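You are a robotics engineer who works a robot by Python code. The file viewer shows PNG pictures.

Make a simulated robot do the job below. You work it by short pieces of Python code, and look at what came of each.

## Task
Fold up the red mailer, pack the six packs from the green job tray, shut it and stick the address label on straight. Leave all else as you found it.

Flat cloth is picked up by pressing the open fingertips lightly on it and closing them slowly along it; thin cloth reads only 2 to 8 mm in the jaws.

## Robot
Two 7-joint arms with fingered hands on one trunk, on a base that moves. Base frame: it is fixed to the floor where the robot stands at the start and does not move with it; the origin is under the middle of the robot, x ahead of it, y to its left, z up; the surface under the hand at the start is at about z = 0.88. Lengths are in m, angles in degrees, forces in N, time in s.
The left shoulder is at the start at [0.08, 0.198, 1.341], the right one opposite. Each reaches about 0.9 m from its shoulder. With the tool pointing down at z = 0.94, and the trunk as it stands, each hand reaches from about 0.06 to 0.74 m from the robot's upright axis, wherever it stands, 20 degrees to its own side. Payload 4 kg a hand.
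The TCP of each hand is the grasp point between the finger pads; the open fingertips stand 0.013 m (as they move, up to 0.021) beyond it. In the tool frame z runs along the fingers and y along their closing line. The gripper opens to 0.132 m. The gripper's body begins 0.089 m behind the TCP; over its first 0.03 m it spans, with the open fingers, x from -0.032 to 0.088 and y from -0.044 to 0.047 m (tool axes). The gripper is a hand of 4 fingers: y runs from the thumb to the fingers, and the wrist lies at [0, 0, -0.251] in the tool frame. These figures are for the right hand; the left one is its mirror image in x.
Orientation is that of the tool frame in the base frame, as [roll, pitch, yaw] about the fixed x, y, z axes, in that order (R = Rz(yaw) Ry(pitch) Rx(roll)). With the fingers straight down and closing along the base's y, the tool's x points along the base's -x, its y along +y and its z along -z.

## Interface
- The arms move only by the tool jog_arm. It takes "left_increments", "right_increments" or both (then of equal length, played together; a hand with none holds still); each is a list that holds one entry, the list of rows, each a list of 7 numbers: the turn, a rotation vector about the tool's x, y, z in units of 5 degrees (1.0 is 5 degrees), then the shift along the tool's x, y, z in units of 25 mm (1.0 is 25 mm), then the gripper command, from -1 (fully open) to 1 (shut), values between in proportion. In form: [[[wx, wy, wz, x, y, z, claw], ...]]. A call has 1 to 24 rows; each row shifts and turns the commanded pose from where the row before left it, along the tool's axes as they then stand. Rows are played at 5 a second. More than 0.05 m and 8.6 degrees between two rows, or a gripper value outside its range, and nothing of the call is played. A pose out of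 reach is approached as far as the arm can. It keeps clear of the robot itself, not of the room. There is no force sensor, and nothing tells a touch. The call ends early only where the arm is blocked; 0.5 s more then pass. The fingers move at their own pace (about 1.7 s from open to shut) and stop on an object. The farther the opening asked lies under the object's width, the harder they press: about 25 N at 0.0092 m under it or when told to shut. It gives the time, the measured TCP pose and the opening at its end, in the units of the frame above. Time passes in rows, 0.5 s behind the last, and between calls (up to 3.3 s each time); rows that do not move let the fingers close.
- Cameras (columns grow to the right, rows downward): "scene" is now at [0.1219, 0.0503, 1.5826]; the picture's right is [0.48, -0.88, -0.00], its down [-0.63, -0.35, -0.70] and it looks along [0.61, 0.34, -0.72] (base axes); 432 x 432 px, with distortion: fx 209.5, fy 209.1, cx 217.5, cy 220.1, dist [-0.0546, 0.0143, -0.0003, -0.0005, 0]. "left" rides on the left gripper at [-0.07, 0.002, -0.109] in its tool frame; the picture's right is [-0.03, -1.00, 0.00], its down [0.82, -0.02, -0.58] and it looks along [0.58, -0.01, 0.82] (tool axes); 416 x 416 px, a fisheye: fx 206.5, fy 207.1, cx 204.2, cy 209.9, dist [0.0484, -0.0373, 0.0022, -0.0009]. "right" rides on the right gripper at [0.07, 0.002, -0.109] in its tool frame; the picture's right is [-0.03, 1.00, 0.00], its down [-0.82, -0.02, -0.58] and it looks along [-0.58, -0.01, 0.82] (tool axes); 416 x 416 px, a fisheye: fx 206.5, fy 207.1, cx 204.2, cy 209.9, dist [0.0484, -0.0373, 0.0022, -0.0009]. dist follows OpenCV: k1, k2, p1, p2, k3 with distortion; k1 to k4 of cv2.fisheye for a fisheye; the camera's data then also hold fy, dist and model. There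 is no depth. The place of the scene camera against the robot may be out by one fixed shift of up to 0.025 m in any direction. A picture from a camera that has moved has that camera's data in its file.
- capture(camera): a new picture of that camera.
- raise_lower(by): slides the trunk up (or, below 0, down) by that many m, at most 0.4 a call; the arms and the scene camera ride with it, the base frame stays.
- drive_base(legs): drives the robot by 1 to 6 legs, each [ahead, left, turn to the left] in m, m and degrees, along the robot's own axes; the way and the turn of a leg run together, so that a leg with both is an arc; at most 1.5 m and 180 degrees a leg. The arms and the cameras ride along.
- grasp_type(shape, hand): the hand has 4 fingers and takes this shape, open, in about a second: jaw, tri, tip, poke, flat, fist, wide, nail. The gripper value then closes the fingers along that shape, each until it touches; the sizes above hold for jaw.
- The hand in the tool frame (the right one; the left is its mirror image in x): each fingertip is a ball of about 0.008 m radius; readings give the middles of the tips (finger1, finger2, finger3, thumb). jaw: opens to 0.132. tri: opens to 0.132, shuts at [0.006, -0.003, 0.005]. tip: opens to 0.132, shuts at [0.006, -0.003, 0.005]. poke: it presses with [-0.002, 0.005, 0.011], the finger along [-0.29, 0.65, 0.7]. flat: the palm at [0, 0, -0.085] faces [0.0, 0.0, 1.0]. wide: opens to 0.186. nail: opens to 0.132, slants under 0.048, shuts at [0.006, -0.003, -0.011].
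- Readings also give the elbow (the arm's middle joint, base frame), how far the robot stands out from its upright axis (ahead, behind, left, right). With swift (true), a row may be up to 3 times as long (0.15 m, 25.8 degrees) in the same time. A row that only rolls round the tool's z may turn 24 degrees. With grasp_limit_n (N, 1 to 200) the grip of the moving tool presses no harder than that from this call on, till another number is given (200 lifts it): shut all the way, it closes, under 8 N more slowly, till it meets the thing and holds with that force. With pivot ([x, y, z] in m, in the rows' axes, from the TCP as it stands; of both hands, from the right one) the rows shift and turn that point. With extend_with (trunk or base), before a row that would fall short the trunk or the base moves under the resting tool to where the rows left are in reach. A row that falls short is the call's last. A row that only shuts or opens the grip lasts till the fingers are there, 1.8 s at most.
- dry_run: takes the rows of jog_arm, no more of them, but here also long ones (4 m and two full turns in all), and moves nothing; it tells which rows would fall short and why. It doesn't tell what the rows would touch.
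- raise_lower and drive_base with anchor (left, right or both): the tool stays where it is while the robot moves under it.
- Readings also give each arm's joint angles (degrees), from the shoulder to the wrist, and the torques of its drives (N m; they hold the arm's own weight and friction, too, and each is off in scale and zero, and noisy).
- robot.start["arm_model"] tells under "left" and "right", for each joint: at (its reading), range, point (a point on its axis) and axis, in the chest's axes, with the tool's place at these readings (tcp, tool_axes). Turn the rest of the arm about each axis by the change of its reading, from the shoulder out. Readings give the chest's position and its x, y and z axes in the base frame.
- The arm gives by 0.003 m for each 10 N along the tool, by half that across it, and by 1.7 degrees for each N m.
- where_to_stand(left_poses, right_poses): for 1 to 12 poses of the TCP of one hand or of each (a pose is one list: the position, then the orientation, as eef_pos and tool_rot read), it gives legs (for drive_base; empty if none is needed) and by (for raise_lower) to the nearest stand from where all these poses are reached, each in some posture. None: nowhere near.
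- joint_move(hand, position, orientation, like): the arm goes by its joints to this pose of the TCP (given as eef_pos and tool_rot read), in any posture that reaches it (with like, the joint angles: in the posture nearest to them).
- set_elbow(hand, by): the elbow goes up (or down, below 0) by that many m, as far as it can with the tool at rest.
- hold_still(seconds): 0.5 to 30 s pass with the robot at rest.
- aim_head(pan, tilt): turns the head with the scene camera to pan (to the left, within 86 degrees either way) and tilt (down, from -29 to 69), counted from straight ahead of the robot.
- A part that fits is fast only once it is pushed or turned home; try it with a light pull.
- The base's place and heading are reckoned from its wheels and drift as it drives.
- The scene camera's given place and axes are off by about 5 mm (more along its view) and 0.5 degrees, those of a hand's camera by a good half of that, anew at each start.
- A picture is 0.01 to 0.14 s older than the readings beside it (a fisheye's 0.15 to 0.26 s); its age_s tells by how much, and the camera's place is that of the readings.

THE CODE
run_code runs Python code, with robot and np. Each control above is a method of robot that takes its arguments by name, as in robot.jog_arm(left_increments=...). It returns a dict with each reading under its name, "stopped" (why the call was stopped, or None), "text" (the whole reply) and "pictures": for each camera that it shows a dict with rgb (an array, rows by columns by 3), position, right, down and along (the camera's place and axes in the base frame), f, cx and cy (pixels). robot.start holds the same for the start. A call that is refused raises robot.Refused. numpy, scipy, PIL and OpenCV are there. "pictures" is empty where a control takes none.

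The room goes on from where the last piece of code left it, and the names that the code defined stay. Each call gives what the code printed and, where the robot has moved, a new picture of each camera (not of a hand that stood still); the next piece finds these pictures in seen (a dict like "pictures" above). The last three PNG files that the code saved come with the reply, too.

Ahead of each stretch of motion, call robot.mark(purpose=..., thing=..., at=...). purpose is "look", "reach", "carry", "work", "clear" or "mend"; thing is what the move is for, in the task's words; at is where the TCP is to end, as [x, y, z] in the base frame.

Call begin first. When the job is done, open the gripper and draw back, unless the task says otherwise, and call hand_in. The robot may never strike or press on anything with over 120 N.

Request:
begin()

```text
The code runs in /workdir/runs/start0.
time: 0.0
left_eef_pos: [0.3451, 0.4004, 0.986]
left_tool_rot: [-180.0, -0.2, 179.9]
left_gripper_width: 0.1317
left_shape: jaw
left_fingertips: [[-0.0182, 0.0737, 0.0052], [0.018, 0.0743, 0.0051], [0.0185, -0.0736, 0.0051], [-0.0177, -0.0729, 0.0053]]
left_joint angles: [37.5, -39.1, 88.0, 69.2, 105.9, 163.9, 158.3]
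left_joint torques: [0.25, 4.6, 11.47, 4.86, 0.1, -0.03, -0.05]
left_elbow: [0.1118, 0.2251, 1.1266]
right_eef_pos: [0.6366, 0.0249, 1.0521]
right_tool_rot: [-179.9, -0.1, 179.9]
right_gripper_width: 0.132
right_shape: jaw
right_fingertips: [[0.017, 0.0743, 0.0051], [-0.0182, 0.0739, 0.0053], [-0.0178, -0.0741, 0.0048], [0.0176, -0.074, 0.0052]]
right_joint angles: [-21.9, 60.6, -3.1, 59.5, 109.7, 159.6, 41.6]
right_joint torques: [-0.35, 19.26, 13.5, 5.67, -0.07, -0.1, -0.22]
right_elbow: [0.3669, -0.0831, 1.1971]
trunk travel left (down, up): [-0.75, 0.09]
robot x, y, heading: [-0.0007, -0.0004, 0.1]
stands out: [0.697, 0.275, 0.483, 0.284]
chest position: [0.0042, 0.0014, 1.3402]
chest axes: [[1.0, 0.0, -0.0024], [0.0, 1.0, -0.0011], [0.0024, 0.0011, 1.0]]
head pan, tilt: [28.9, 45.8]
at 0 s; pictures: scene, right, left
```

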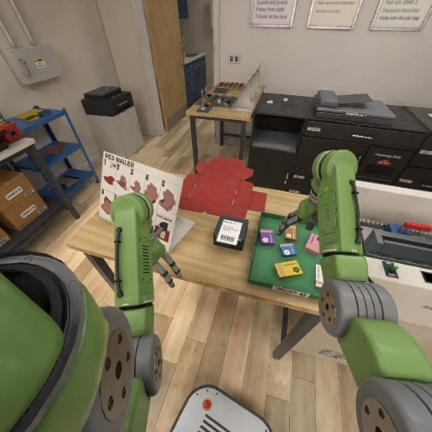

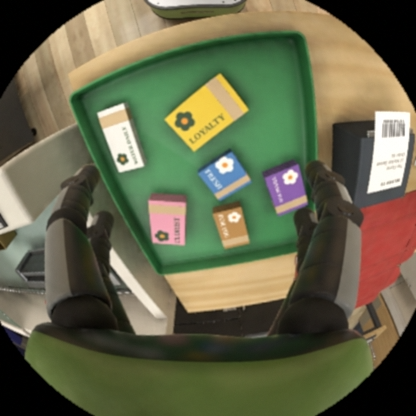

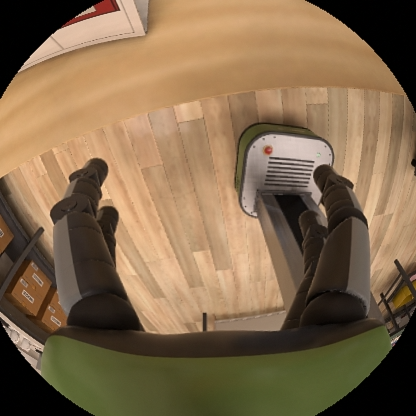

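```python
from PIL import Image
import cv2, json
print(robot.start.keys())
for k,v in robot.start['pictures'].items():
    print(k,{a:b for a,b in v.items() if a!='rgb'})
print(robot.start['arm_model'])
def save(img,name,crop=None,s=3):
    im=Image.fromarray(np.asarray(img).astype(np.uint8))
    if crop: im=im.crop(crop)
    im=im.resize((int(im.width*s),int(im.height*s)),Image.BICUBIC); im.save(name)
P=robot.start['pictures']
save(P['scene']['rgb'],'a.png',(80,130,280,270),6)
save(P['scene']['rgb'],'b.png',None,2.5)
save(P['right']['rgb'],'c.png',None,2.5)
print([m for m in dir(robot) if not m.startswith('_')])
```

```text
dict_keys(['stopped', 'text', 'time', 'left_eef_pos', 'left_tool_rot', 'left_gripper_width', 'left_shape', 'left_fingertips', 'left_joint angles', 'left_joint torques', 'left_elbow', 'right_eef_pos', 'right_tool_rot', 'right_gripper_width', 'right_shape', 'right_fingertips', 'right_joint angles', 'right_joint torques', 'right_elbow', 'trunk travel left (down, up)', 'robot x, y, heading', 'stands out', 'chest position', 'chest axes', 'head pan, tilt', 'pictures', 'arm_model'])
scene {'position': array([0.1219, 0.0503, 1.5826]), 'right': array([ 4.833e-01, -8.755e-01, -2.000e-04]), 'down': array([-0.6294, -0.3473, -0.6952]), 'along': array([ 0.6085,  0.3361, -0.7189]), 'f': 209.5, 'cx': 217.5, 'cy': 220.1, 'fy': 209.1, 'dist': array([-0.0546,  0.0143, -0.0003, -0.0005,  0.    ]), 'model': 'radial', 'age_s': 0.046}
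right {'position': array([0.5655, 0.0277, 1.1611]), 'right': array([ 0.0249,  0.9997, -0.0018]), 'down': array([ 0.8166, -0.0193,  0.5769]), 'along': array([ 0.5767, -0.0159, -0.8168]), 'f': 206.5, 'cx': 204.2, 'cy': 209.9, 'fy': 207.1, 'dist': array([ 0.0484, -0.0373,  0.0022, -0.0009]), 'model': 'fisheye', 'age_s': 0.216}
left {'position': array([0.4159, 0.4037, 1.0947]), 'right': array([ 0.0256, -0.9997,  0.0014]), 'down': array([-0.8162, -0.02  ,  0.5774]), 'along': array([-0.5772, -0.0159, -0.8165]), 'f': 206.5, 'cx': 204.2, 'cy': 209.9, 'fy': 207.1, 'dist': array([ 0.0484, -0.0373,  0.0022, -0.0009]), 'model': 'fisheye', 'age_s': 0.227}
{'left': {'at': [37.49, -39.1, 88.04, 69.17, 105.87, 163.87, 158.34], 'range': [[-107.0, 107.0], [-66.0, 124.0], [-26.0, 95.0], [2.0, 147.0], [-164.0, 164.0], [-164.0, 164.0], [-172.0, 172.0]], 'point': [[0.0765, 0.1959, 0.1006], [0.0767, 0.196, 0.0005], [-0.007, 0.1317, -0.1301], [0.1125, 0.2233, -0.2128], [0.1942, 0.286, -0.1983], [0.3392, 0.3973, -0.1001], [0.3395, 0.3974, -0.17]], 'axis': [[-0.0024, -0.0011, 1.0], [0.6086, -0.7935, 0.0006], [0.6086, -0.7935, 0.0006], [0.6086, -0.7935, 0.0006], [-0.6987, -0.5363, -0.4736], [-0.8068, -0.3201, 0.4966], [-0.0039, -0.0013, 1.0]], 'slides': [False, False, False, False, False, False, False], 'tcp': [0.3402, 0.3976, -0.3514], 'tool_axes': [[-1.0, 0.0001, -0.0039], [0.0001, 1.0, 0.0013], [0.0039, 0.0013, -1.0]]}, 'right': {'at': [-21.87, 60.57, -3.08, 59.53, 109.71, 159.65, 41.61], 'range': [[-107.0, 107.0], [-66.0, 124.0], [-26.0, 95.0], [2.0, 147.0], [-164.0, 164.0], [-164.0, 164.0], [-172.0, 172.0]], 'point': [[0.0765, -0.1991, 0.1002], [0.0767, -0.199, 0.0001], [0.2127, -0.1444, -0.082], [0.3622, -0.0844, -0.1415], [0.4581, -0.0459, -0.129], [0.6294, 0.0229, -0.0342], [0.6297, 0.0229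, -0.1042]], 'axis': [[0.0024, 0.0011, -1.0], [0.3725, -0.928, -0.0001], [0.3725, -0.928, -0.0001], [0.3725, -0.928, -0.0001], [0.8257, 0.3314, 0.4566], [0.6495, 0.5755, -0.4969], [0.004, 0.0012, -1.0]], 'slides': [False, False, False, False, False, False, False], 'tcp': [0.6304, 0.0232, -0.2856], 'tool_axes': [[-1.0, 0.0001, -0.004], [0.0001, 1.0, 0.0012], [0.004, 0.0012, -1.0]]}}
['Refused', 'start']
at 0 s; pictures: a.png, b.png, c.png
```

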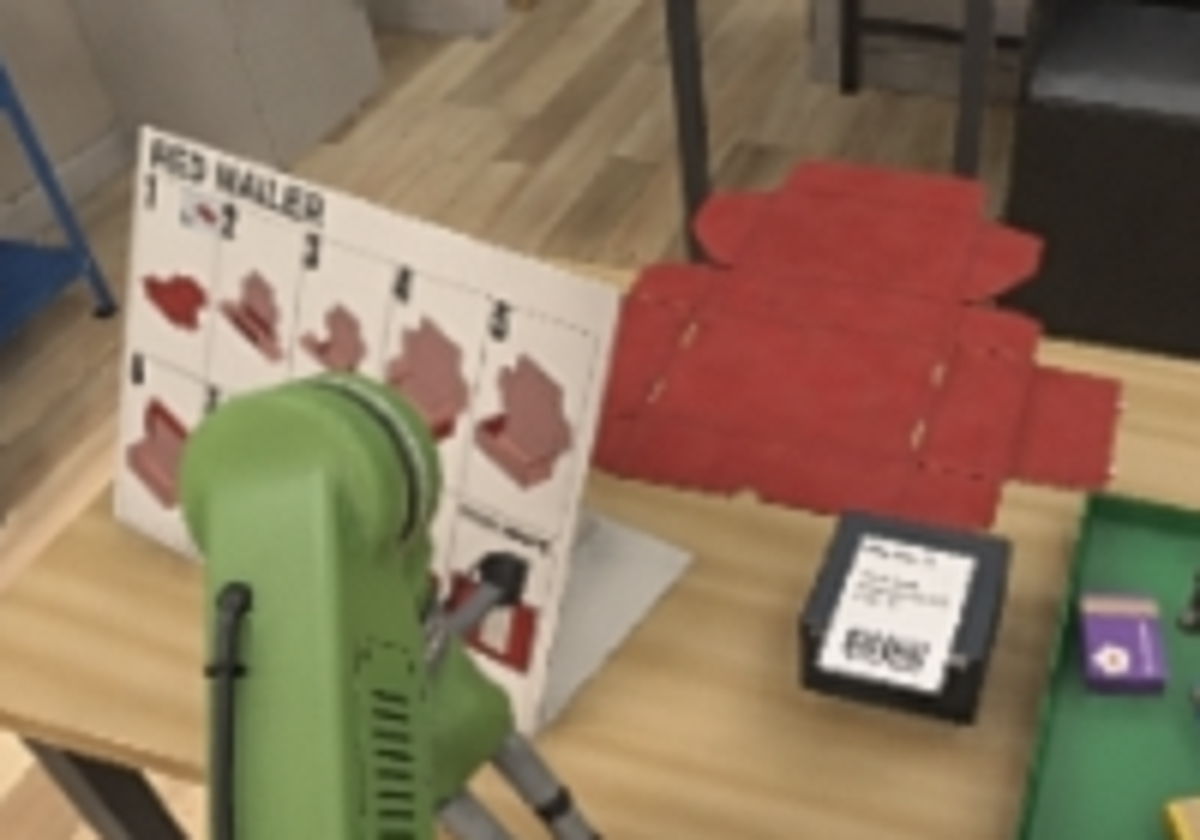

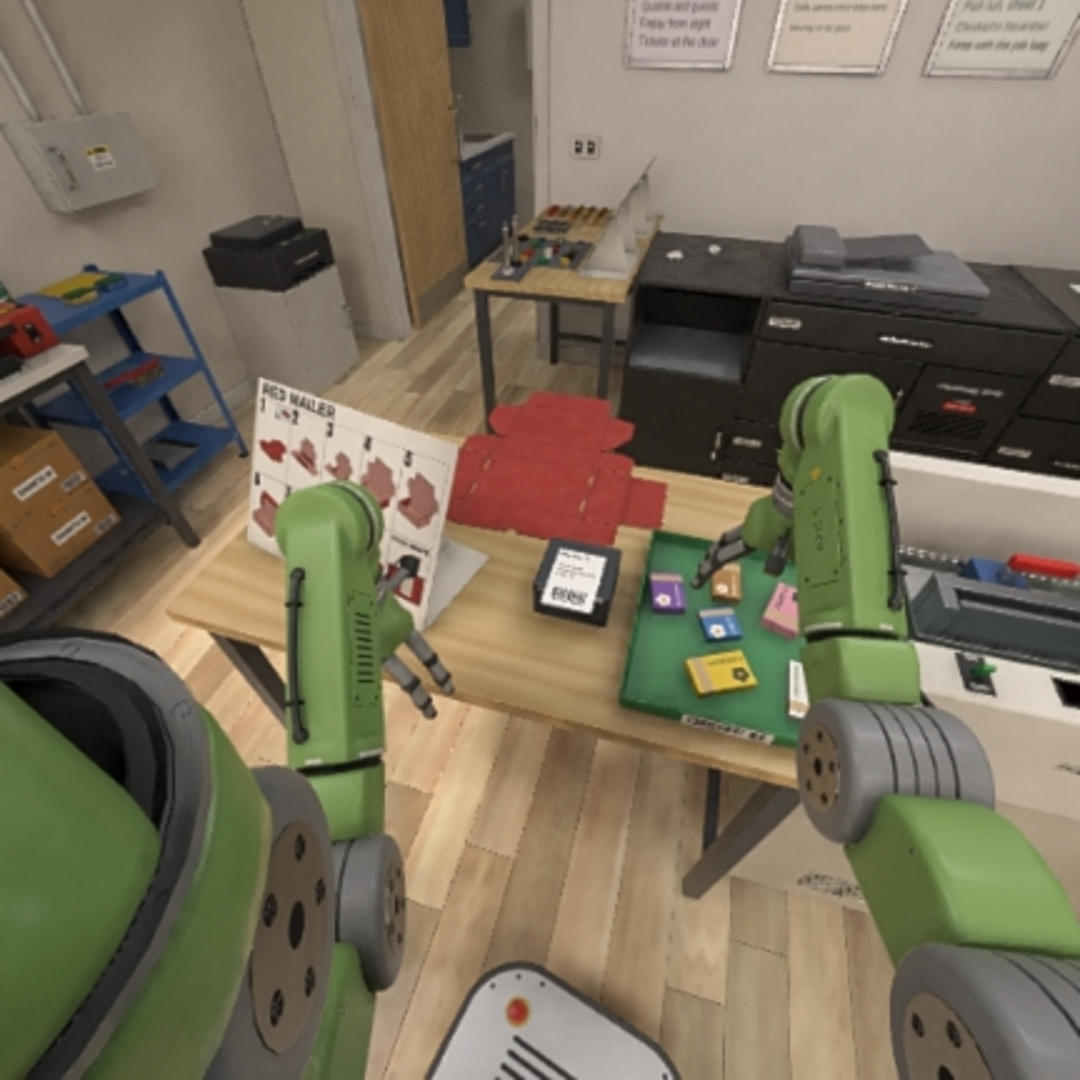

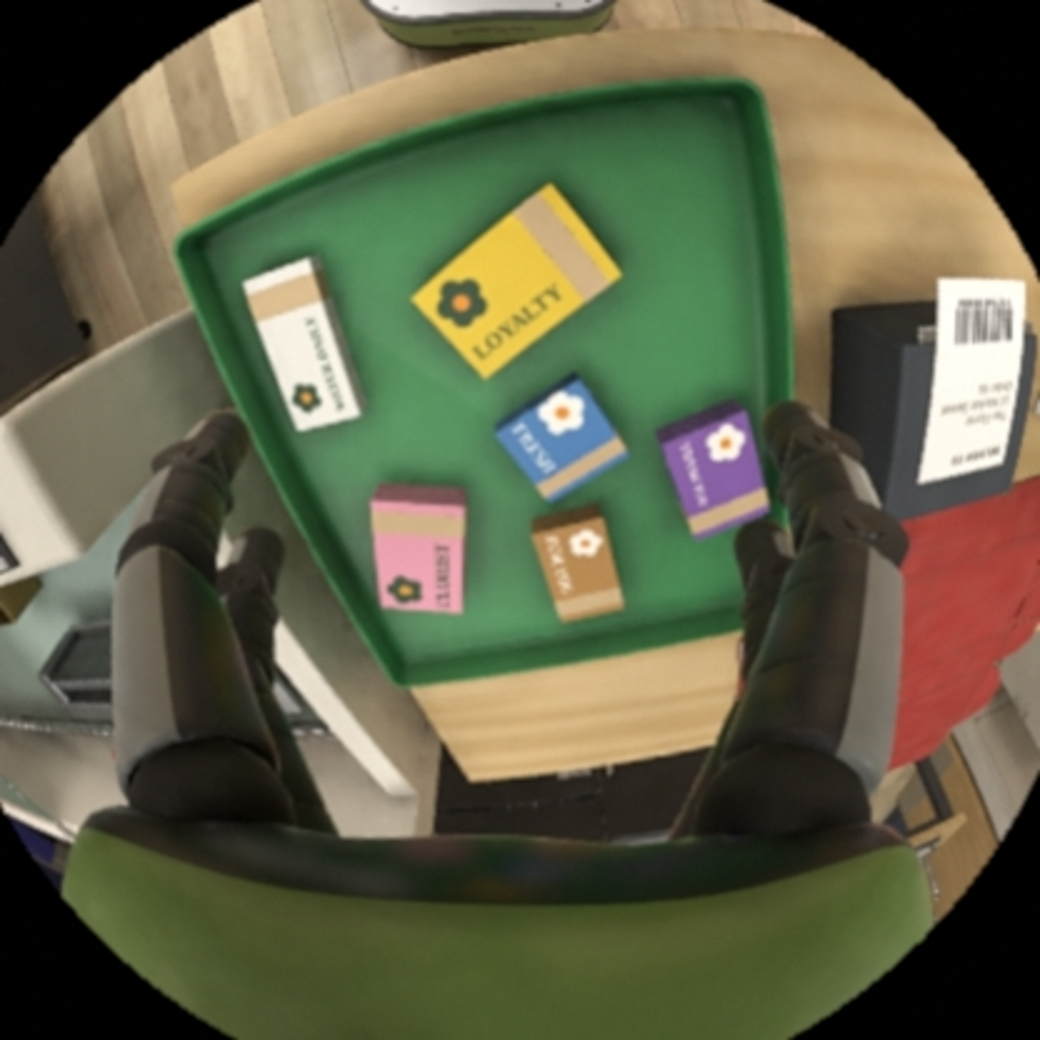

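```python
from scipy.spatial.transform import Rotation as Rot
from PIL import ImageDraw
def proj(c,X):
    X=np.asarray(X,float); sh=X.shape[:-1]; X=X.reshape(-1,3)-c['position']
    x=X@c['right']; y=X@c['down']; z=X@c['along']; d=c['dist']
    if c['model']=='fisheye':
        r=np.hypot(x,y)+1e-12; th=np.arctan2(r,z)
        td=th*(1+d[0]*th**2+d[1]*th**4+d[2]*th**6+d[3]*th**8)
        u=c['f']*td*x/r+c['cx']; v=c['fy']*td*y/r+c['cy']
        bad=th>1.45
    else:
        bad=z<=1e-3; z=np.where(bad,1,z)
        a=x/z;b=y/z;r2=a*a+b*b;k=1+d[0]*r2+d[1]*r2**2+d[4]*r2**3
        u=c['f']*(a*k+2*d[2]*a*b+d[3]*(r2+2*a*a))+c['cx']; v=c['fy']*(b*k+d[2]*(r2+2*b*b)+2*d[3]*a*b)+c['cy']
    u=np.where(bad,-1000,u);v=np.where(bad,-1000,v)
    return np.stack([u,v],-1).reshape(sh+(2,))
def ray(c,uv):
    K=np.array([[c['f'],0,c['cx']],[0,c['fy'],c['cy']],[0,0,1]]); p=np.array([[uv]],float)
    if c['model']=='fisheye':
        xd=(uv[0]-c['cx'])/c['f']; yd=(uv[1]-c['cy'])/c['fy']; td=np.hypot(xd,yd)+1e-12; th=td; d=c['dist']
        for i in range(30):
            f=th*(1+d[0]*th**2+d[1]*th**4+d[2]*th**6+d[3]*th**8)-td
            th-=f/(1+3*d[0]*th**2+5*d[1]*th**4+7*d[2]*th**6+9*d[3]*th**8)
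        q=np.array([np.sin(th)*xd/td,np.sin(th)*yd/td,np.cos(th)])
    else:
        q=cv2.undistortPointsIter(p,K,c['dist'],None,None,(3,50,1e-9))[0,0] if hasattr(cv2,'undistortPointsIter') else cv2.undistortPoints(p,K,c['dist'])[0,0]
        q=np.array([q[0],q[1],1.])
    r=q[0]*c['right']+q[1]*c['down']+q[2]*c['along']; return r/np.linalg.norm(r)
def onz(c,uv,z):
    r=ray(c,uv); t=(z-c['position'][2])/r[2]; return c['position']+t*r
def tri(obs):
    A=np.zeros((3,3));b=np.zeros(3)
    for c,uv in obs:
        r=ray(c,uv);M=np.eye(3)-np.outer(r,r);A+=M;b+=M@c['position']
    X=np.linalg.solve(A,b); return X,[np.round(proj(c,X)-np.array(uv),1) for c,uv in obs]
def ortho(c,z,xr,yr,res=0.001,name=None,grid=0.05):
    xs=np.arange(xr[1],xr[0],-res); ys=np.arange(yr[1],yr[0],-res)
    X,Y=np.meshgrid(xs,ys,indexing='ij'); uv=proj(c,np.stack([X,Y,np.full_like(X,z)],-1)).astype(np.float32)
    im=cv2.remap(c['rgb'],uv[...,0],uv[...,1],cv2.INTER_CUBIC)
    I=Image.fromarray(im); D=ImageDraw.Draw(I,'RGBA')
    if grid:
        for x in np.arange(np.ceil(xr[0]/grid)*grid,xr[1],grid):
            r=(xr[1]-x)/res; D.line([(0,r),(I.width,r)],fill=(0,255,255,70)); D.text((2,r),'%.2f'%x,fill=(0,255,255,255))
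        for y in np.arange(np.ceil(yr[0]/grid)*grid,yr[1],grid):
            q=(yr[1]-y)/res; D.line([(q,0),(q,I.height)],fill=(0,255,255,70)); D.text((q+2,2),'%.2f'%y,fill=(0,255,255,255))
    if name: I.save(name)
    return I
S0=P['scene'];R0=P['right'];L0=P['left']
ortho(S0,0.88,(0.25,1.2),(-0.25,1.05),0.001,'a.png')
ortho(R0,0.88,(0.35,1.05),(-0.25,0.55),0.0008,'b.png')
save(P['left']['rgb'],'c.png',None,2.5)
```

```text
at 0 s; pictures: a.png, b.png, c.png
```

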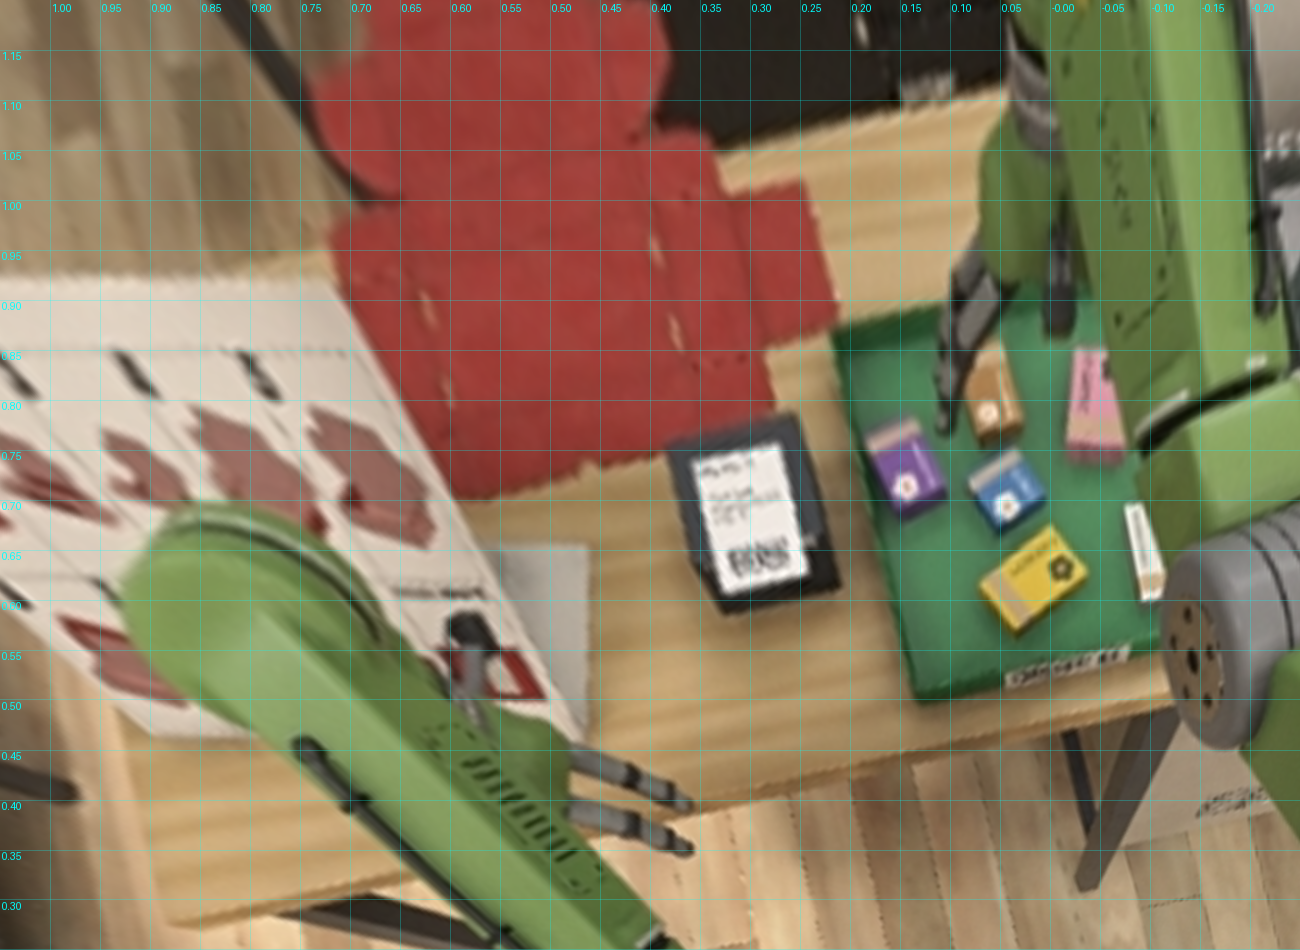

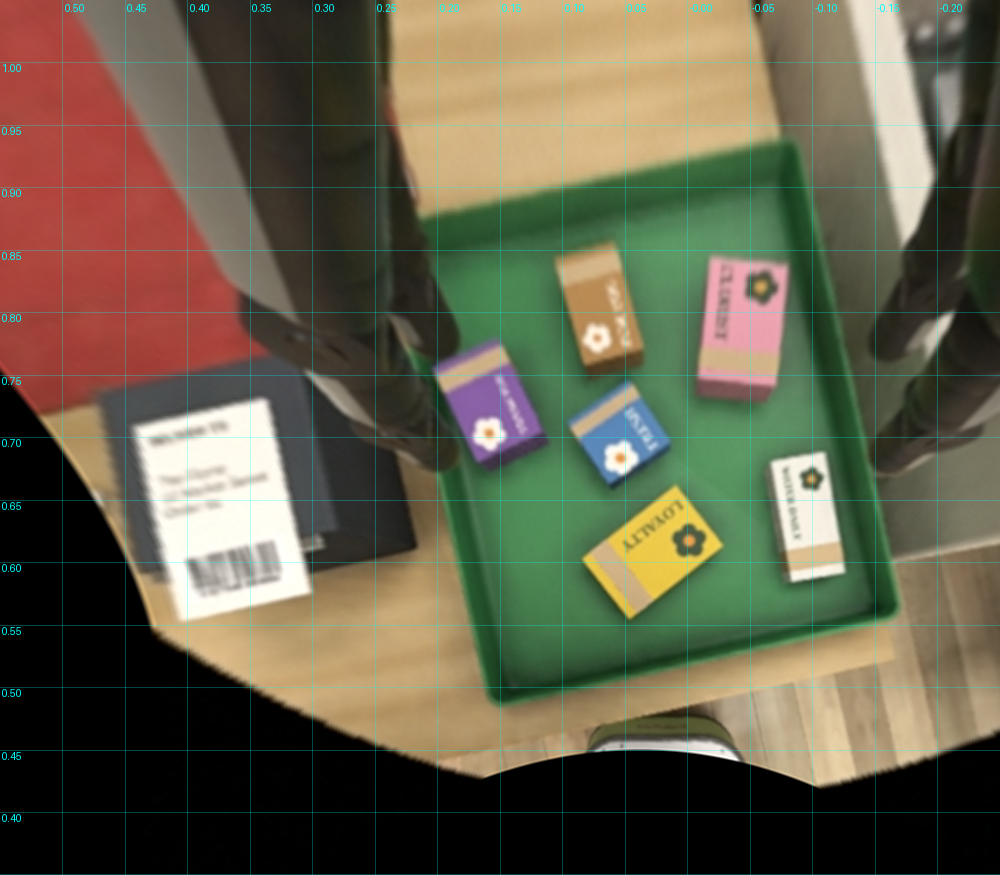

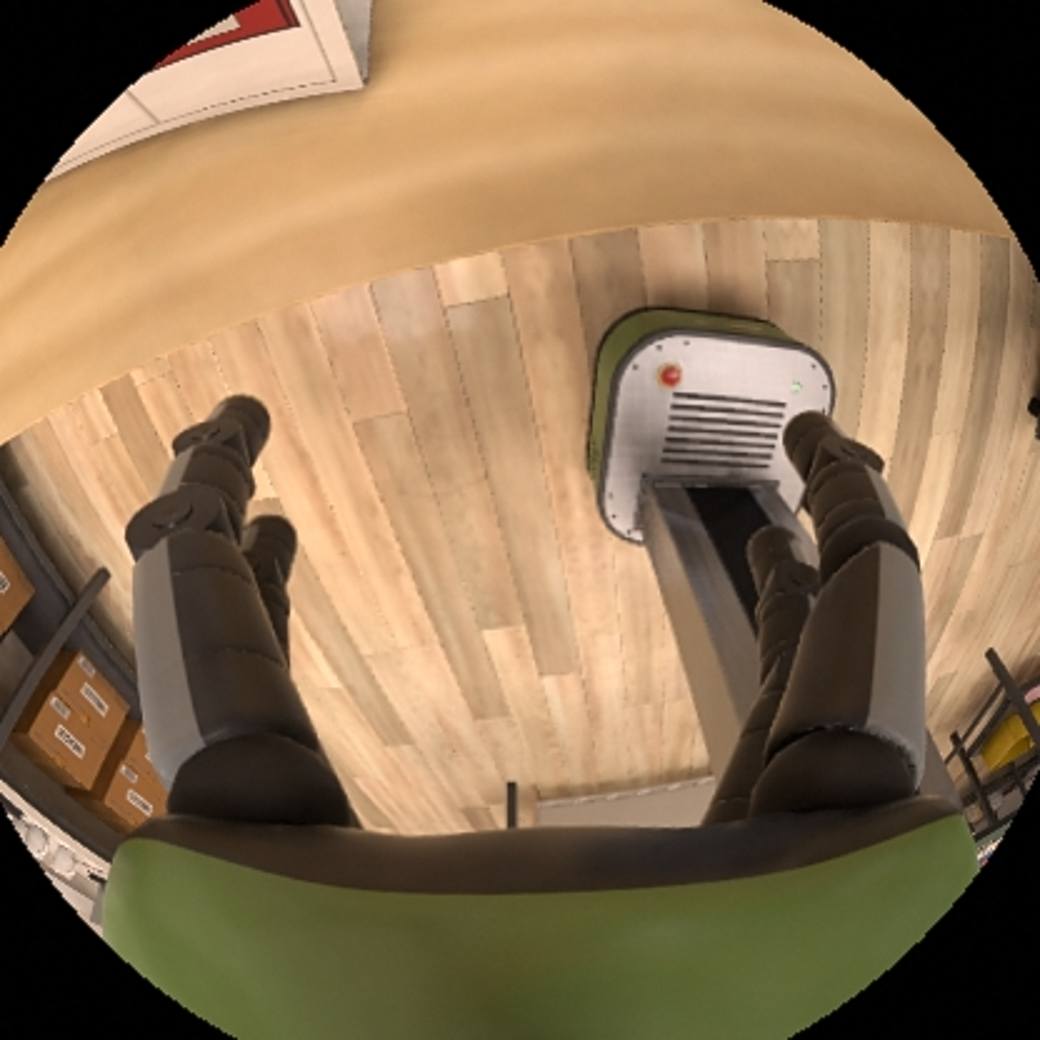

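```python
# average several scene pictures for less grain
ims=[robot.capture(camera='scene')['pictures']['scene'] for i in range(6)]
S1=dict(ims[0]); S1['rgb']=np.mean([i['rgb'] for i in ims],0).astype(np.uint8)
print(S1['position'],S1['along'])
save(S1['rgb'],'a.png',(170,145,280,255),10)
# triangulation
print('yellow flower',tri([(S0,(740.5/2.5,674/2.5)),(R0,(461/2.5,302/2.5))]))
print('purple flower',tri([(S0,(664/2.5,600/2.5)),(R0,(726/2.5,443/2.5))]))
print('label near-left',tri([(S0,(80+817/6,130+668/6)),(R0,(1022/2.5,280/2.5))]))
print('label near-right',tri([(S0,(80+938/6,130+692/6)),(R0,(938/2.5,279/2.5))]))
print('label far-right',tri([(S0,(80+975/6,130+557/6)),(R0,(919/2.5,482/2.5))]))
print('card corner',tri([(S0,(80+532/6,130+738/6)),(L0,(362/2.5,90/2.5))]), onz(L0,(362/2.5,90/2.5),0.88), onz(S0,(80+532/6,130+738/6),0.88))
for z in (0.15,0.2,0.25,0.3): print(z,[np.round(onz(L0,np.array(p)/2.5,z),3) for p in [(648,482),(778,482),(680,335),(835,390),(612,500),(671,375)]], np.round(onz(S0,np.array((517,1011))/2.5,z),3))
print(tri([(S0,np.array((517,1011))/2.5),(L0,np.array((671,375))/2.5)]))
```

```text
[0.1219 0.0503 1.5826] [ 0.6085  0.3361 -0.7189]
yellow flower (array([ 0.61401156, -0.00462451,  0.9024796 ]), [array([-1.7, -0.6]), array([-5.1,  0.5])])
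purple flower (array([0.68069812, 0.13764362, 0.92160606]), [array([-0.2, -0.8]), array([-1.6, -1.9])])
label near-left (array([0.55469092, 0.29564021, 0.95698818]), [array([-0.1, -0.9]), array([-1.5, -2.3])])
label near-right (array([0.57144704, 0.21958271, 0.96092365]), [array([-0.2, -0.9]), array([-1.9, -2.5])])
label far-right (array([0.6789643 , 0.24248391, 0.96717883]), [array([ 0. , -0.1]), array([-0.2, -0.5])])
card corner (array([0.46425642, 0.46549448, 0.87142548]), [array([ 0.8, -0.2]), array([-1.9,  2.5])]) [0.46485818 0.46121428 0.88      ] [0.45759113 0.46243337 0.88      ]
0.15 [array([-0.132,  0.091,  0.15 ]), array([-0.117, -0.226,  0.15 ]), array([0.193, 0.076, 0.15 ]), array([ 0.12 , -0.304,  0.15 ]), array([-0.18 ,  0.164,  0.15 ]), array([0.112, 0.082, 0.15 ])] [0.13  0.118 0.15 ]
0.2 [array([-0.103,  0.107,  0.2  ]), array([-0.089, -0.193,  0.2  ]), array([0.205, 0.094, 0.2  ]), array([ 0.135, -0.267,  0.2  ]), array([-0.149,  0.177,  0.2  ]), array([0.128, 0.099, 0.2  ])] [0.129 0.116 0.2  ]
0.25 [array([-0.074,  0.124,  0.25 ]), array([-0.06 , -0.159,  0.25 ]), array([0.217, 0.111, 0.25 ]), array([ 0.151, -0.229,  0.25 ]), array([-0.117,  0.19 ,  0.25 ]), array([0.144, 0.116, 0.25 ])] [0.129 0.114 0.25 ]
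0.3 [array([-0.045,  0.14 ,  0.3  ]), array([-0.032, -0.126,  0.3  ]), array([0.229, 0.128, 0.3  ]), array([ 0.167, -0.192,  0.3  ]), array([-0.086,  0.202,  0.3  ]), array([0.16 , 0.133, 0.3  ])] [0.129 0.111 0.3  ]
(array([0.13295309, 0.11153778, 0.227685  ]), [array([ 0.9, -0.4]), array([-0.8,  0.7])])
at 0 s; pictures: a.png
```

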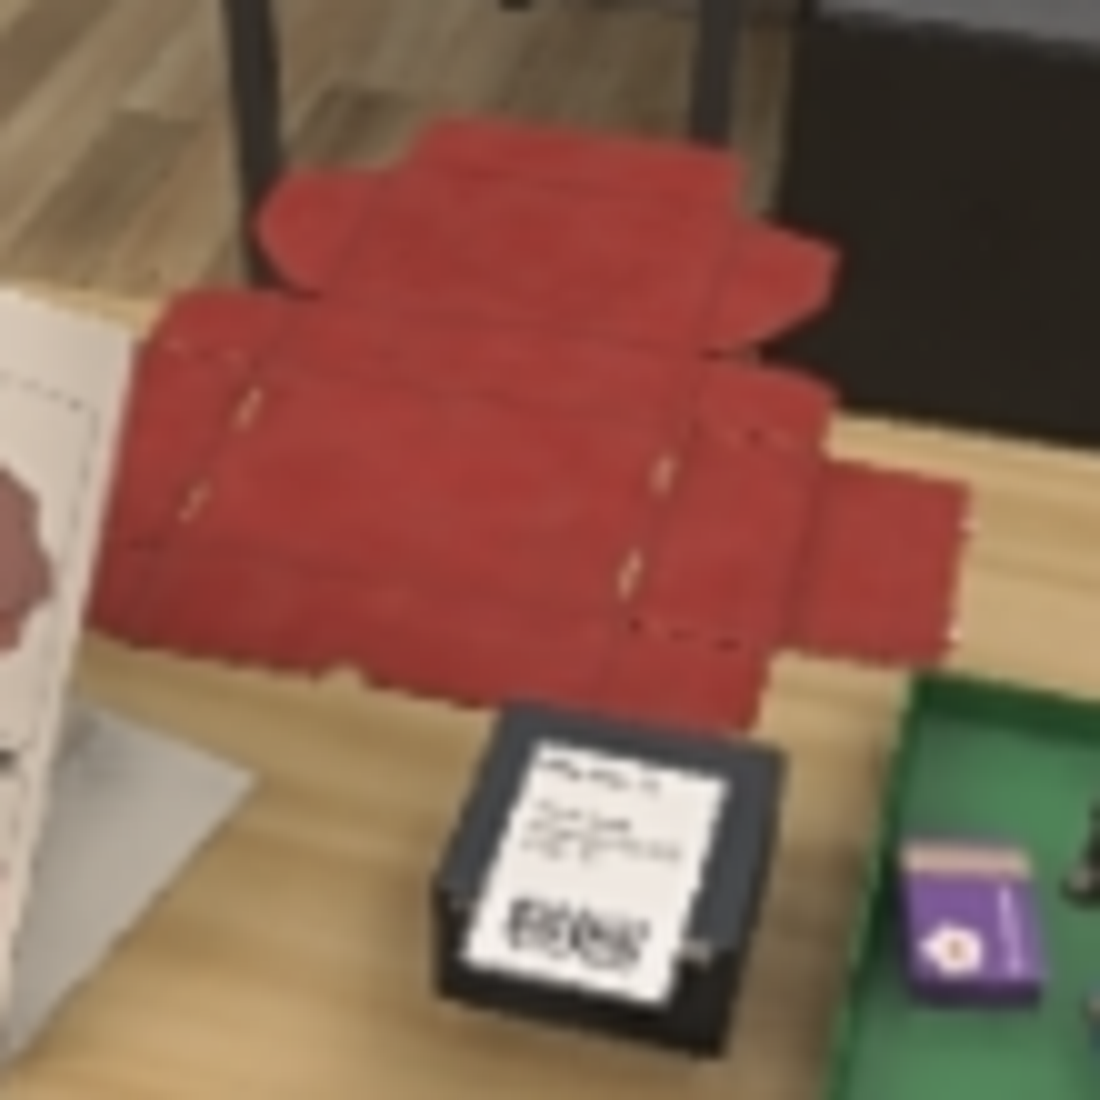

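```python
ortho(S1,0.0,(-0.3,3.2),(-0.8,2.8),0.003,'a.png',grid=0.25)
save(S1['rgb'],'b.png',(70,140,200,260),8)
```

```text
at 0 s; pictures: a.png, b.png
```

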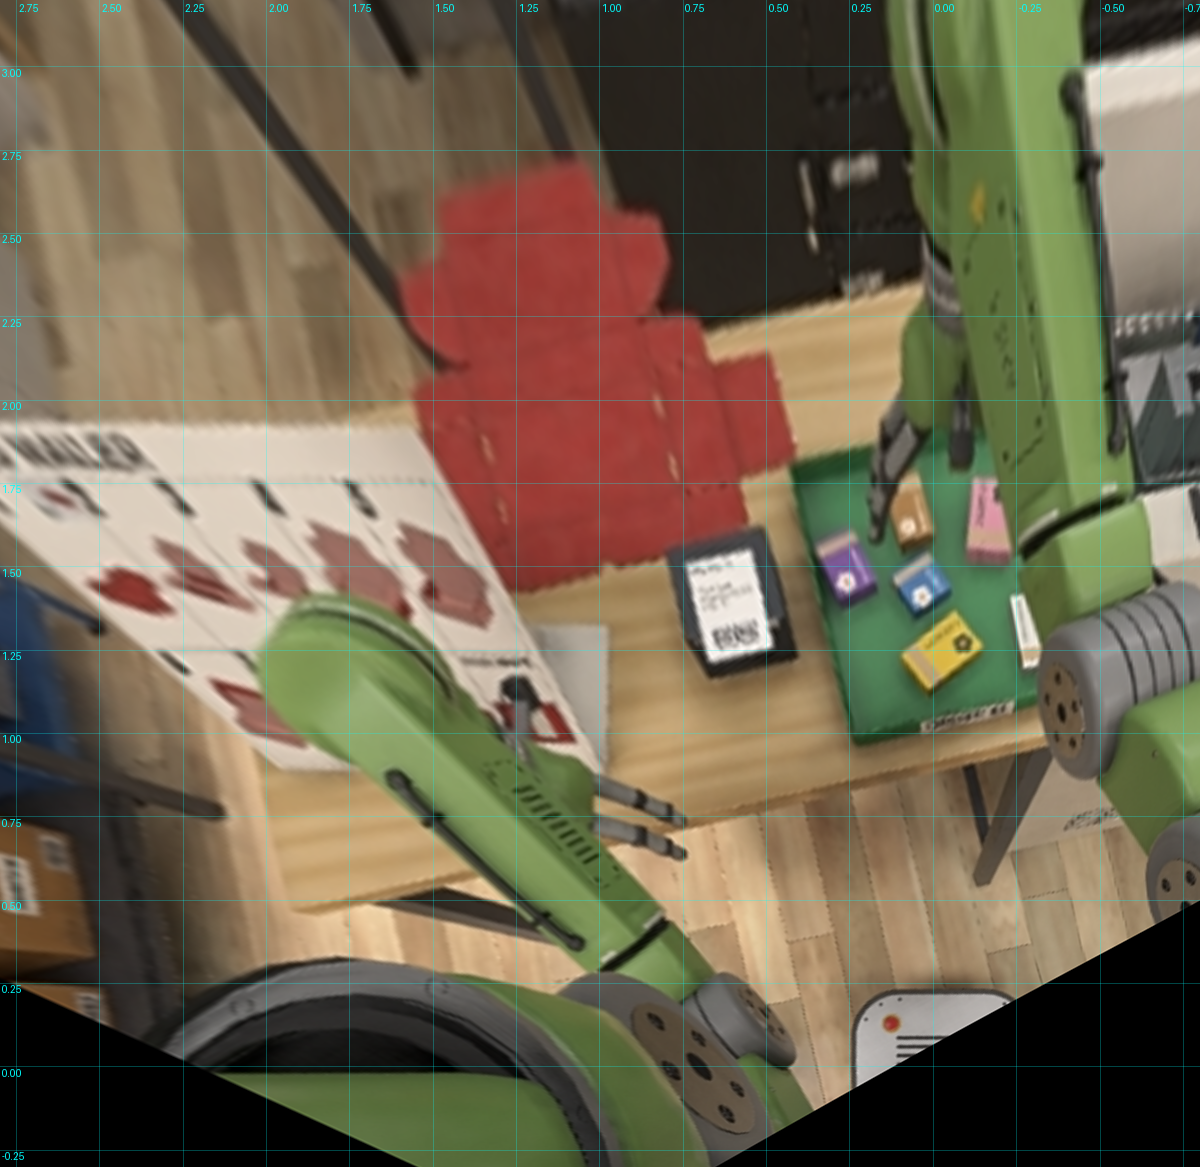

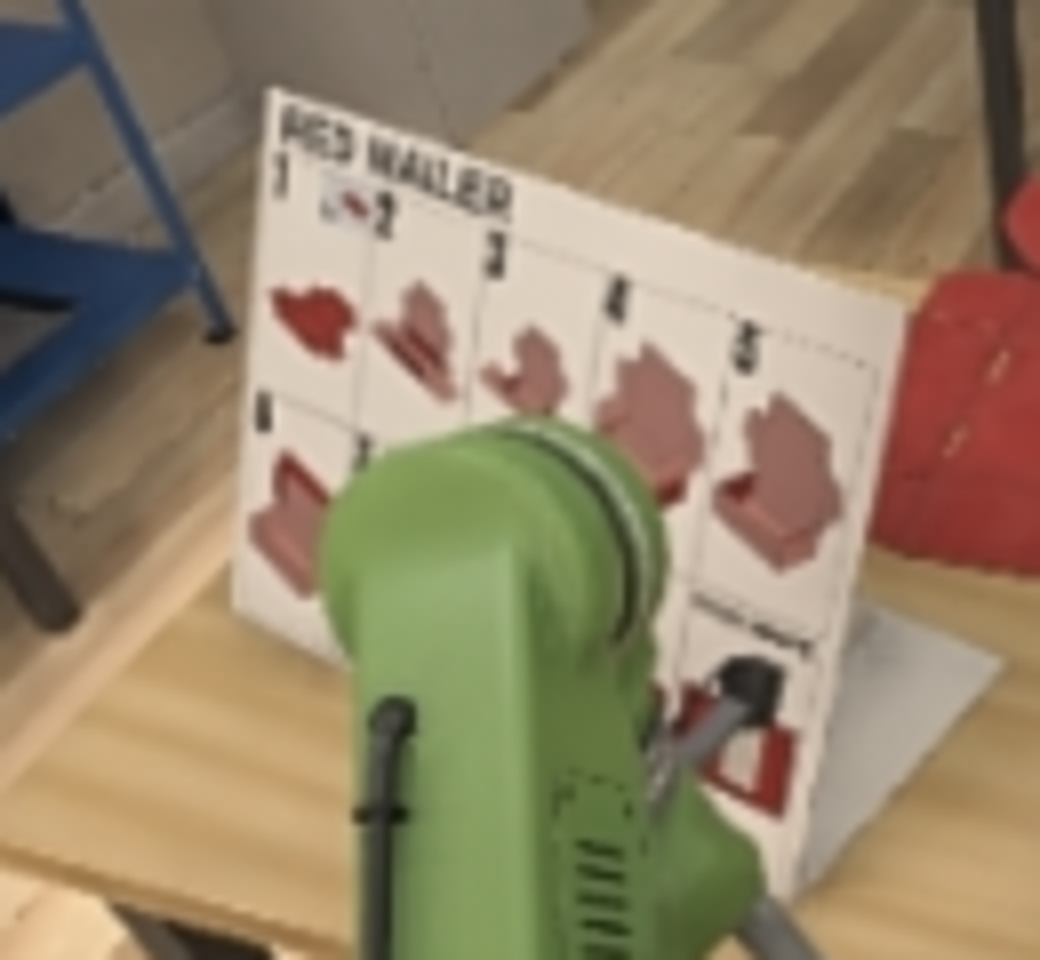

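```python
from scipy.spatial.transform import Slerp
def RR(rpy): return Rot.from_euler('xyz',rpy,degrees=True)
def unit(v): v=np.asarray(v,float); return v/np.linalg.norm(v)
def Rzy(z,y):
    z=unit(z); y=np.asarray(y,float); y=unit(y-z*(y@z)); return Rot.from_matrix(np.c_[np.cross(y,z),y,z])
last=robot.start
cmd={h:[np.array(last[h+'_eef_pos']),RR(last[h+'_tool_rot']),-1.0] for h in('left','right')}
def meas(h): return np.array(last[h+'_eef_pos']),RR(last[h+'_tool_rot'])
def sync(h): cmd[h][0],cmd[h][1]=meas(h)
def G(w): return float(np.clip(1-2*w/0.132,-1,1))
def seg(a,b,step=0.04,ang=8.0,n=None):
    d=np.linalg.norm(b[0]-a[0]); r=(a[1].inv()*b[1]).as_rotvec()
    if n is None: n=max(1,int(np.ceil(max(d/step,np.degrees(np.linalg.norm(r))/ang)-1e-9)))
    return [[a[0]+(b[0]-a[0])*t,a[1]*Rot.from_rotvec(r*t),a[2]+(b[2]-a[2])*t] for t in np.arange(1,n+1)/n]
def path(h,wps,step=0.04,ang=8.0,start=None):
    out=[];a=start or cmd[h]
    for w in wps:
        b=[np.array(w[0],float) if w[0] is not None else a[0], w[1] if w[1] is not None else a[1], w[2] if len(w)>2 and w[2] is not None else a[2]]
        o=w[3] if len(w)>3 else {}
        out+=seg(a,b,o.get('step',step),o.get('ang',ang),o.get('n')); a=b
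    return out
def rows(a,ps):
    out=[]
    for b in ps:
        out.append([float(x) for x in np.r_[np.degrees((a[1].inv()*b[1]).as_rotvec())/5,a[1].inv().apply(b[0]-a[0])/0.025,np.clip(b[2],-1,1)]]); a=b
    return out
def status(hs=('left','right')):
    for h in hs:
        p,R=meas(h); print(h,'pos',np.round(p,4),'err mm',np.round((p-cmd[h][0])*1000,1),'rot err',np.round(np.degrees((R*cmd[h][1].inv()).as_rotvec()),1),'w',last[h+'_gripper_width'],'q',last[h+'_joint angles'],'elbow',last[h+'_elbow'])
    print('t',last['time'],'base',last['robot x, y, heading'],'chest',last['chest position'],'stopped',last['stopped'])
def play(L=None,R=None,quiet=False,**kw):
    global last
    ps={h:list(p) for h,p in(('left',L),('right',R)) if p}
    n=max(len(p) for p in ps.values())
    for h in ps: ps[h]+= [ps[h][-1]]*(n-len(ps[h]))
    k=int(np.ceil(n/24)); m=int(np.ceil(n/k))
    for i in range(0,n,m):
        args={h+'_increments':[rows(cmd[h],ps[h][i:i+m])] for h in ps}
        last=robot.jog_arm(**args,**kw)
        for h in ps: cmd[h]=list(ps[h][i:i+m][-1])
        if last['stopped']:
            print('STOPPED',last['stopped']); print(last['text'][:600]); status(ps.keys()); return False
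    if not quiet: status(ps.keys())
    return True
def dry(L=None,R=None):
    args={}
    for h,p in(('left',L),('right',R)):
        if p:
            if len(p)>24: p=[p[int(round(i))] for i in np.linspace(0,len(p)-1,24)]
            args[h+'_increments']=[rows(cmd[h],p)]
    r=robot.dry_run(**args); print(r['text'])
def cap(c): return robot.capture(camera=c)['pictures'][c]
def planeview(c,o,ex,ey,w,h,res,name=None):
    a,b=np.meshgrid(np.arange(0,w,res),np.arange(0,h,res))
    X=np.asarray(o)+a[...,None]*np.asarray(ex)+b[...,None]*np.asarray(ey); uv=proj(c,X).astype(np.float32)
    I=Image.fromarray(cv2.remap(c['rgb'],uv[...,0],uv[...,1],cv2.INTER_CUBIC))
    if name: I.save(name)
    return I
Rlook=Rzy((0.72,0,-0.69),(0,-1,0))
Rmid=Rzy((0.25,0.1,-0.96),(1,0,0))
pl=path('left',[((0.36,0.54,1.06),Rmid),((0.45,0.68,1.07),Rlook)],ang=8.5)
print(len(pl)); dry(L=pl)
```

```text
22
left hand would fall short: row 20, 21, 22 (row 20: joint 5 at its end (1 is at the shoulder); short by 0.013 m and 7.0 degrees; another posture of the arm reaches the last pose; with extend_with the robot looks for a place from which the rows are in reach)
left fingertips at the last pose, as now bent (base frame): [[0.439, 0.605, 1.055], [0.464, 0.605, 1.081], [0.464, 0.753, 1.081], [0.439, 0.753, 1.055]]
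at 0 s; pictures: scene
```

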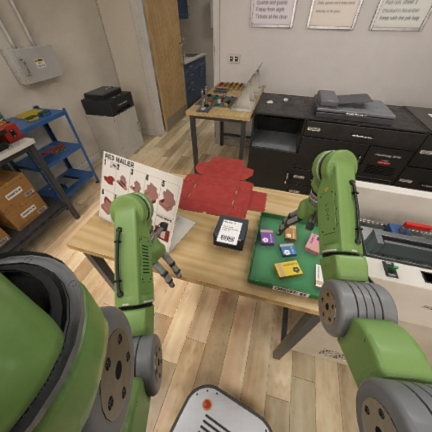

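```python
from scipy.optimize import least_squares
AM=robot.start['arm_model']
def _rod(a,t):
    K=np.array([[0,-a[2],a[1]],[a[2],0,-a[0]],[-a[1],a[0],0]]); return np.eye(3)+np.sin(t)*K+(1-np.cos(t))*K@K
for h in AM:
    m=AM[h]; m['A']=np.array([unit(a) for a in m['axis']]); m['P']=np.array(m['point']); m['q0']=np.array(m['at']); m['rg']=np.array(m['range'])
    m['R0']=Rot.from_matrix(np.array(m['tool_axes']).T).as_matrix()
def chest():
    return np.array(last['chest position']),np.array(last['chest axes']).T
def fk(h,q,ch=None):
    m=AM[h]; c,C=ch or chest(); R=C.copy(); t=c.copy(); pts=[]; axs=[]
    for i in range(7):
        pts.append(R@m['P'][i]+t); axs.append(R@m['A'][i])
        Ri=_rod(m['A'][i],np.radians(q[i]-m['q0'][i])); t=t+R@(m['P'][i]-Ri@m['P'][i]); R=R@Ri
    return R@np.array(m['tcp'])+t,R@m['R0'],np.array(pts),np.array(axs)
def ik(h,p,R,q0,ch=None,it=60):
    m=AM[h]; q=np.array(q0,float); Rm=R.as_matrix()
    for k in range(it):
        t,Rc,pts,axs=fk(h,q,ch); e=np.r_[p-t,0.2*Rot.from_matrix(Rm@Rc.T).as_rotvec()]
        if np.linalg.norm(e)<2e-4: break
        J=np.r_[np.cross(axs,t-pts).T,0.2*axs.T]; free=np.ones(7,bool)
        for _ in range(3):
            Jf=J*free; dq=np.degrees(Jf.T@np.linalg.solve(Jf@Jf.T+1e-4*np.eye(6),e))
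            hit=((q<=m['rg'][:,0]+1e-6)&(dq<0))|((q>=m['rg'][:,1]-1e-6)&(dq>0))
            if not hit.any(): break
            free&=~hit
        dq*=min(1,15/max(1e-9,np.abs(dq).max())); q=np.clip(q+dq,m['rg'][:,0],m['rg'][:,1])
    return q,np.linalg.norm(e[:3]),np.degrees(np.linalg.norm(e[3:])/0.2)
for h in('left','right'):
    t,R,pts,axs=fk(h,last[h+'_joint angles']); print(t,last[h+'_eef_pos']); print(np.round(pts,3)); print(np.round(np.linalg.norm(np.diff(pts,axis=0),axis=1),3), np.degrees(np.arccos([axs[4]@axs[5],axs[5]@axs[6]])), axs[4], unit(pts[5]-pts[3]))
def chk(h,ps,q=None,ch=None,every=3):
    q=np.array(last[h+'_joint angles']) if q is None else q
    for i,w in enumerate(ps):
        q,e,a=ik(h,w[0],w[1],q,ch)
        if i%every==0 or i==len(ps)-1 or e>0.002 or a>1: print(i,np.round(w[0],3),np.round(q).astype(int),'%.3f %.1f'%(e,a),'elb',np.round(fk(h,q,ch)[2][3],2))
    return q
chk('left',pl)
```

```text
[0.34356886 0.39841105 0.9873915 ] [0.3451, 0.4004, 0.986]
[[ 0.081  0.197  1.44 ]
 [ 0.081  0.197  1.34 ]
 [-0.003  0.133  1.21 ]
 [ 0.116  0.224  1.127]
 [ 0.198  0.287  1.141]
 [ 0.343  0.399  1.239]
 [ 0.343  0.399  1.169]]
[0.1   0.168 0.172 0.104 0.207 0.07 ] [59.98875005 59.98931754] [-0.69977449 -0.5369673  -0.47115655] [0.73879183 0.56698045 0.36430729]
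[0.63394193 0.02439821 1.05306579] [0.6366, 0.0249, 1.0521]
[[ 0.081 -0.198  1.44 ]
 [ 0.081 -0.198  1.34 ]
 [ 0.217 -0.143  1.258]
 [ 0.366 -0.083  1.198]
 [ 0.462 -0.044  1.21 ]
 [ 0.633  0.025  1.304]
 [ 0.634  0.024  1.234]]
[0.1   0.168 0.172 0.104 0.208 0.07 ] [59.99210431 59.98691916] [0.82673181 0.33237928 0.45392233] [0.87032279 0.35007402 0.34639058]
0 [0.346 0.413 0.993] [ 39 -38  89  67 108 161 152] 0.000 0.0 elb [0.12 0.23 1.13]
3 [0.351 0.451 1.013] [ 43 -36  92  64 116 152 131] 0.000 0.0 elb [0.13 0.24 1.14]
6 [0.355 0.489 1.033] [ 48 -32  94  60 124 144 108] 0.000 0.0 elb [0.13 0.25 1.15]
9 [0.359 0.527 1.053] [ 54 -26  95  53 133 141  82] 0.000 0.0 elb [0.14 0.28 1.16]
12 [0.376 0.565 1.062] [ 58 -19  90  52 145 131  64] 0.000 0.0 elb [0.14 0.29 1.16]
15 [0.401 0.604 1.065] [ 62 -13  83  51 161 119  45] 0.000 0.0 elb [0.14 0.32 1.15]
18 [0.425 0.642 1.067] [ 66  28  10  96 164 133  18] 0.000 0.0 elb [0.17 0.39 1.08]
19 [0.434 0.655 1.068] [ 66  42 -12 103 164 134   9] 0.003 2.8 elb [0.17 0.4  1.09]
20 [0.442 0.667 1.069] [ 66  39  -1  93 164 135   0] 0.011 5.6 elb [0.18 0.42 1.1 ]
21 [0.45 0.68 1.07] [ 66  43  -1  87 164 136  -9] 0.017 8.3 elb [0.18 0.43 1.12]
at 0 s; pictures: none, as the robot has not moved
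```

```python
def Raz(az,el,roll=0,hand='left'):
    # tool z: azimuth az, el degrees below horizontal; roll 0 = hand camera under/behind the hand
    a,e=np.radians([az,el]); z=np.array([np.cos(a)*np.cos(e),np.sin(a)*np.cos(e),-np.sin(e)]); lft=np.array([-np.sin(a),np.cos(a),0])
    return Rzy(z,-lft if hand=='left' else lft)*Rot.from_euler('z',roll,degrees=True)
Rlook=Raz(25,48)
Rmid=Rzy((0.2,0.2,-0.96),(1,0.2,0))
pl=path('left',[((0.365,0.52,1.05),Rmid),((0.46,0.67,1.07),Rlook)],ang=8.5)
chk('left',pl); dry(L=pl)
```

```text
0 [0.347 0.412 0.992] [ 38 -38  89  67 107 161 152] 0.000 0.0 elb [0.12 0.23 1.13]
3 [0.353 0.448 1.012] [ 40 -36  91  64 113 151 133] 0.000 0.0 elb [0.13 0.24 1.14]
6 [0.359 0.484 1.031] [ 44 -33  93  62 121 143 113] 0.000 0.0 elb [0.13 0.25 1.15]
9 [0.365 0.52  1.05 ] [ 49 -30  94  58 130 136  91] 0.000 0.0 elb [0.14 0.26 1.16]
12 [0.394 0.565 1.056] [ 51 -23  88  58 142 122  77] 0.000 0.0 elb [0.14 0.28 1.15]
15 [0.422 0.61  1.062] [ 55 -15  82  55 155 109  59] 0.000 0.0 elb [0.15 0.3  1.14]
18 [0.45  0.655 1.068] [ 59   5  52  69 164 110  35] 0.000 0.0 elb [0.17 0.35 1.11]
19 [0.46 0.67 1.07] [ 61  27  12  93 164 116  25] 0.000 0.0 elb [0.18 0.38 1.08]
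every row is in reach
left fingertips at the last pose, as now bent (base frame): [[0.48, 0.598, 1.056], [0.505, 0.609, 1.08], [0.442, 0.743, 1.08], [0.418, 0.732, 1.056]]
at 0 s; pictures: scene
```

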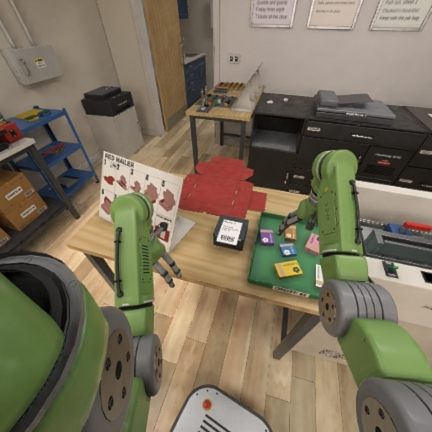

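```python
Rlook=Raz(28,48)
pl=path('left',[((0.365,0.52,1.05),Rmid),((0.455,0.66,1.07),Rlook)],ang=8.5)
robot.mark(purpose='look',thing='instruction card for the red mailer',at=[0.455,0.66,1.07])
play(L=pl)
Lc=cap('left'); Sc=cap('scene')
save(Lc['rgb'],'a.png',None,3)
planeview(Lc,(0.63,0.92,1.16),(0,-1,0),unit((-0.155,0,-0.272)),0.48,0.35,0.00035,'b.png')
planeview(Sc,(0.63,0.92,1.16),(0,-1,0),unit((-0.155,0,-0.272)),0.48,0.35,0.0005,'c.png')
```

```text
left pos [0.4541 0.6585 1.0692] err mm [-0.9 -1.5 -0.8] rot err [-0.1 -0.   0.1] w 0.1317 q [59.8, 11.3, 38.0, 80.9, 163.9, 112.8, 29.4] elbow [0.1713, 0.3559, 1.0922]
t 4.4 base [-0.0007, -0.0004, 0.1] chest [0.0047, 0.0043, 1.3368] stopped None
at 4 s; pictures: scene, left, a.png, b.png, c.png
```

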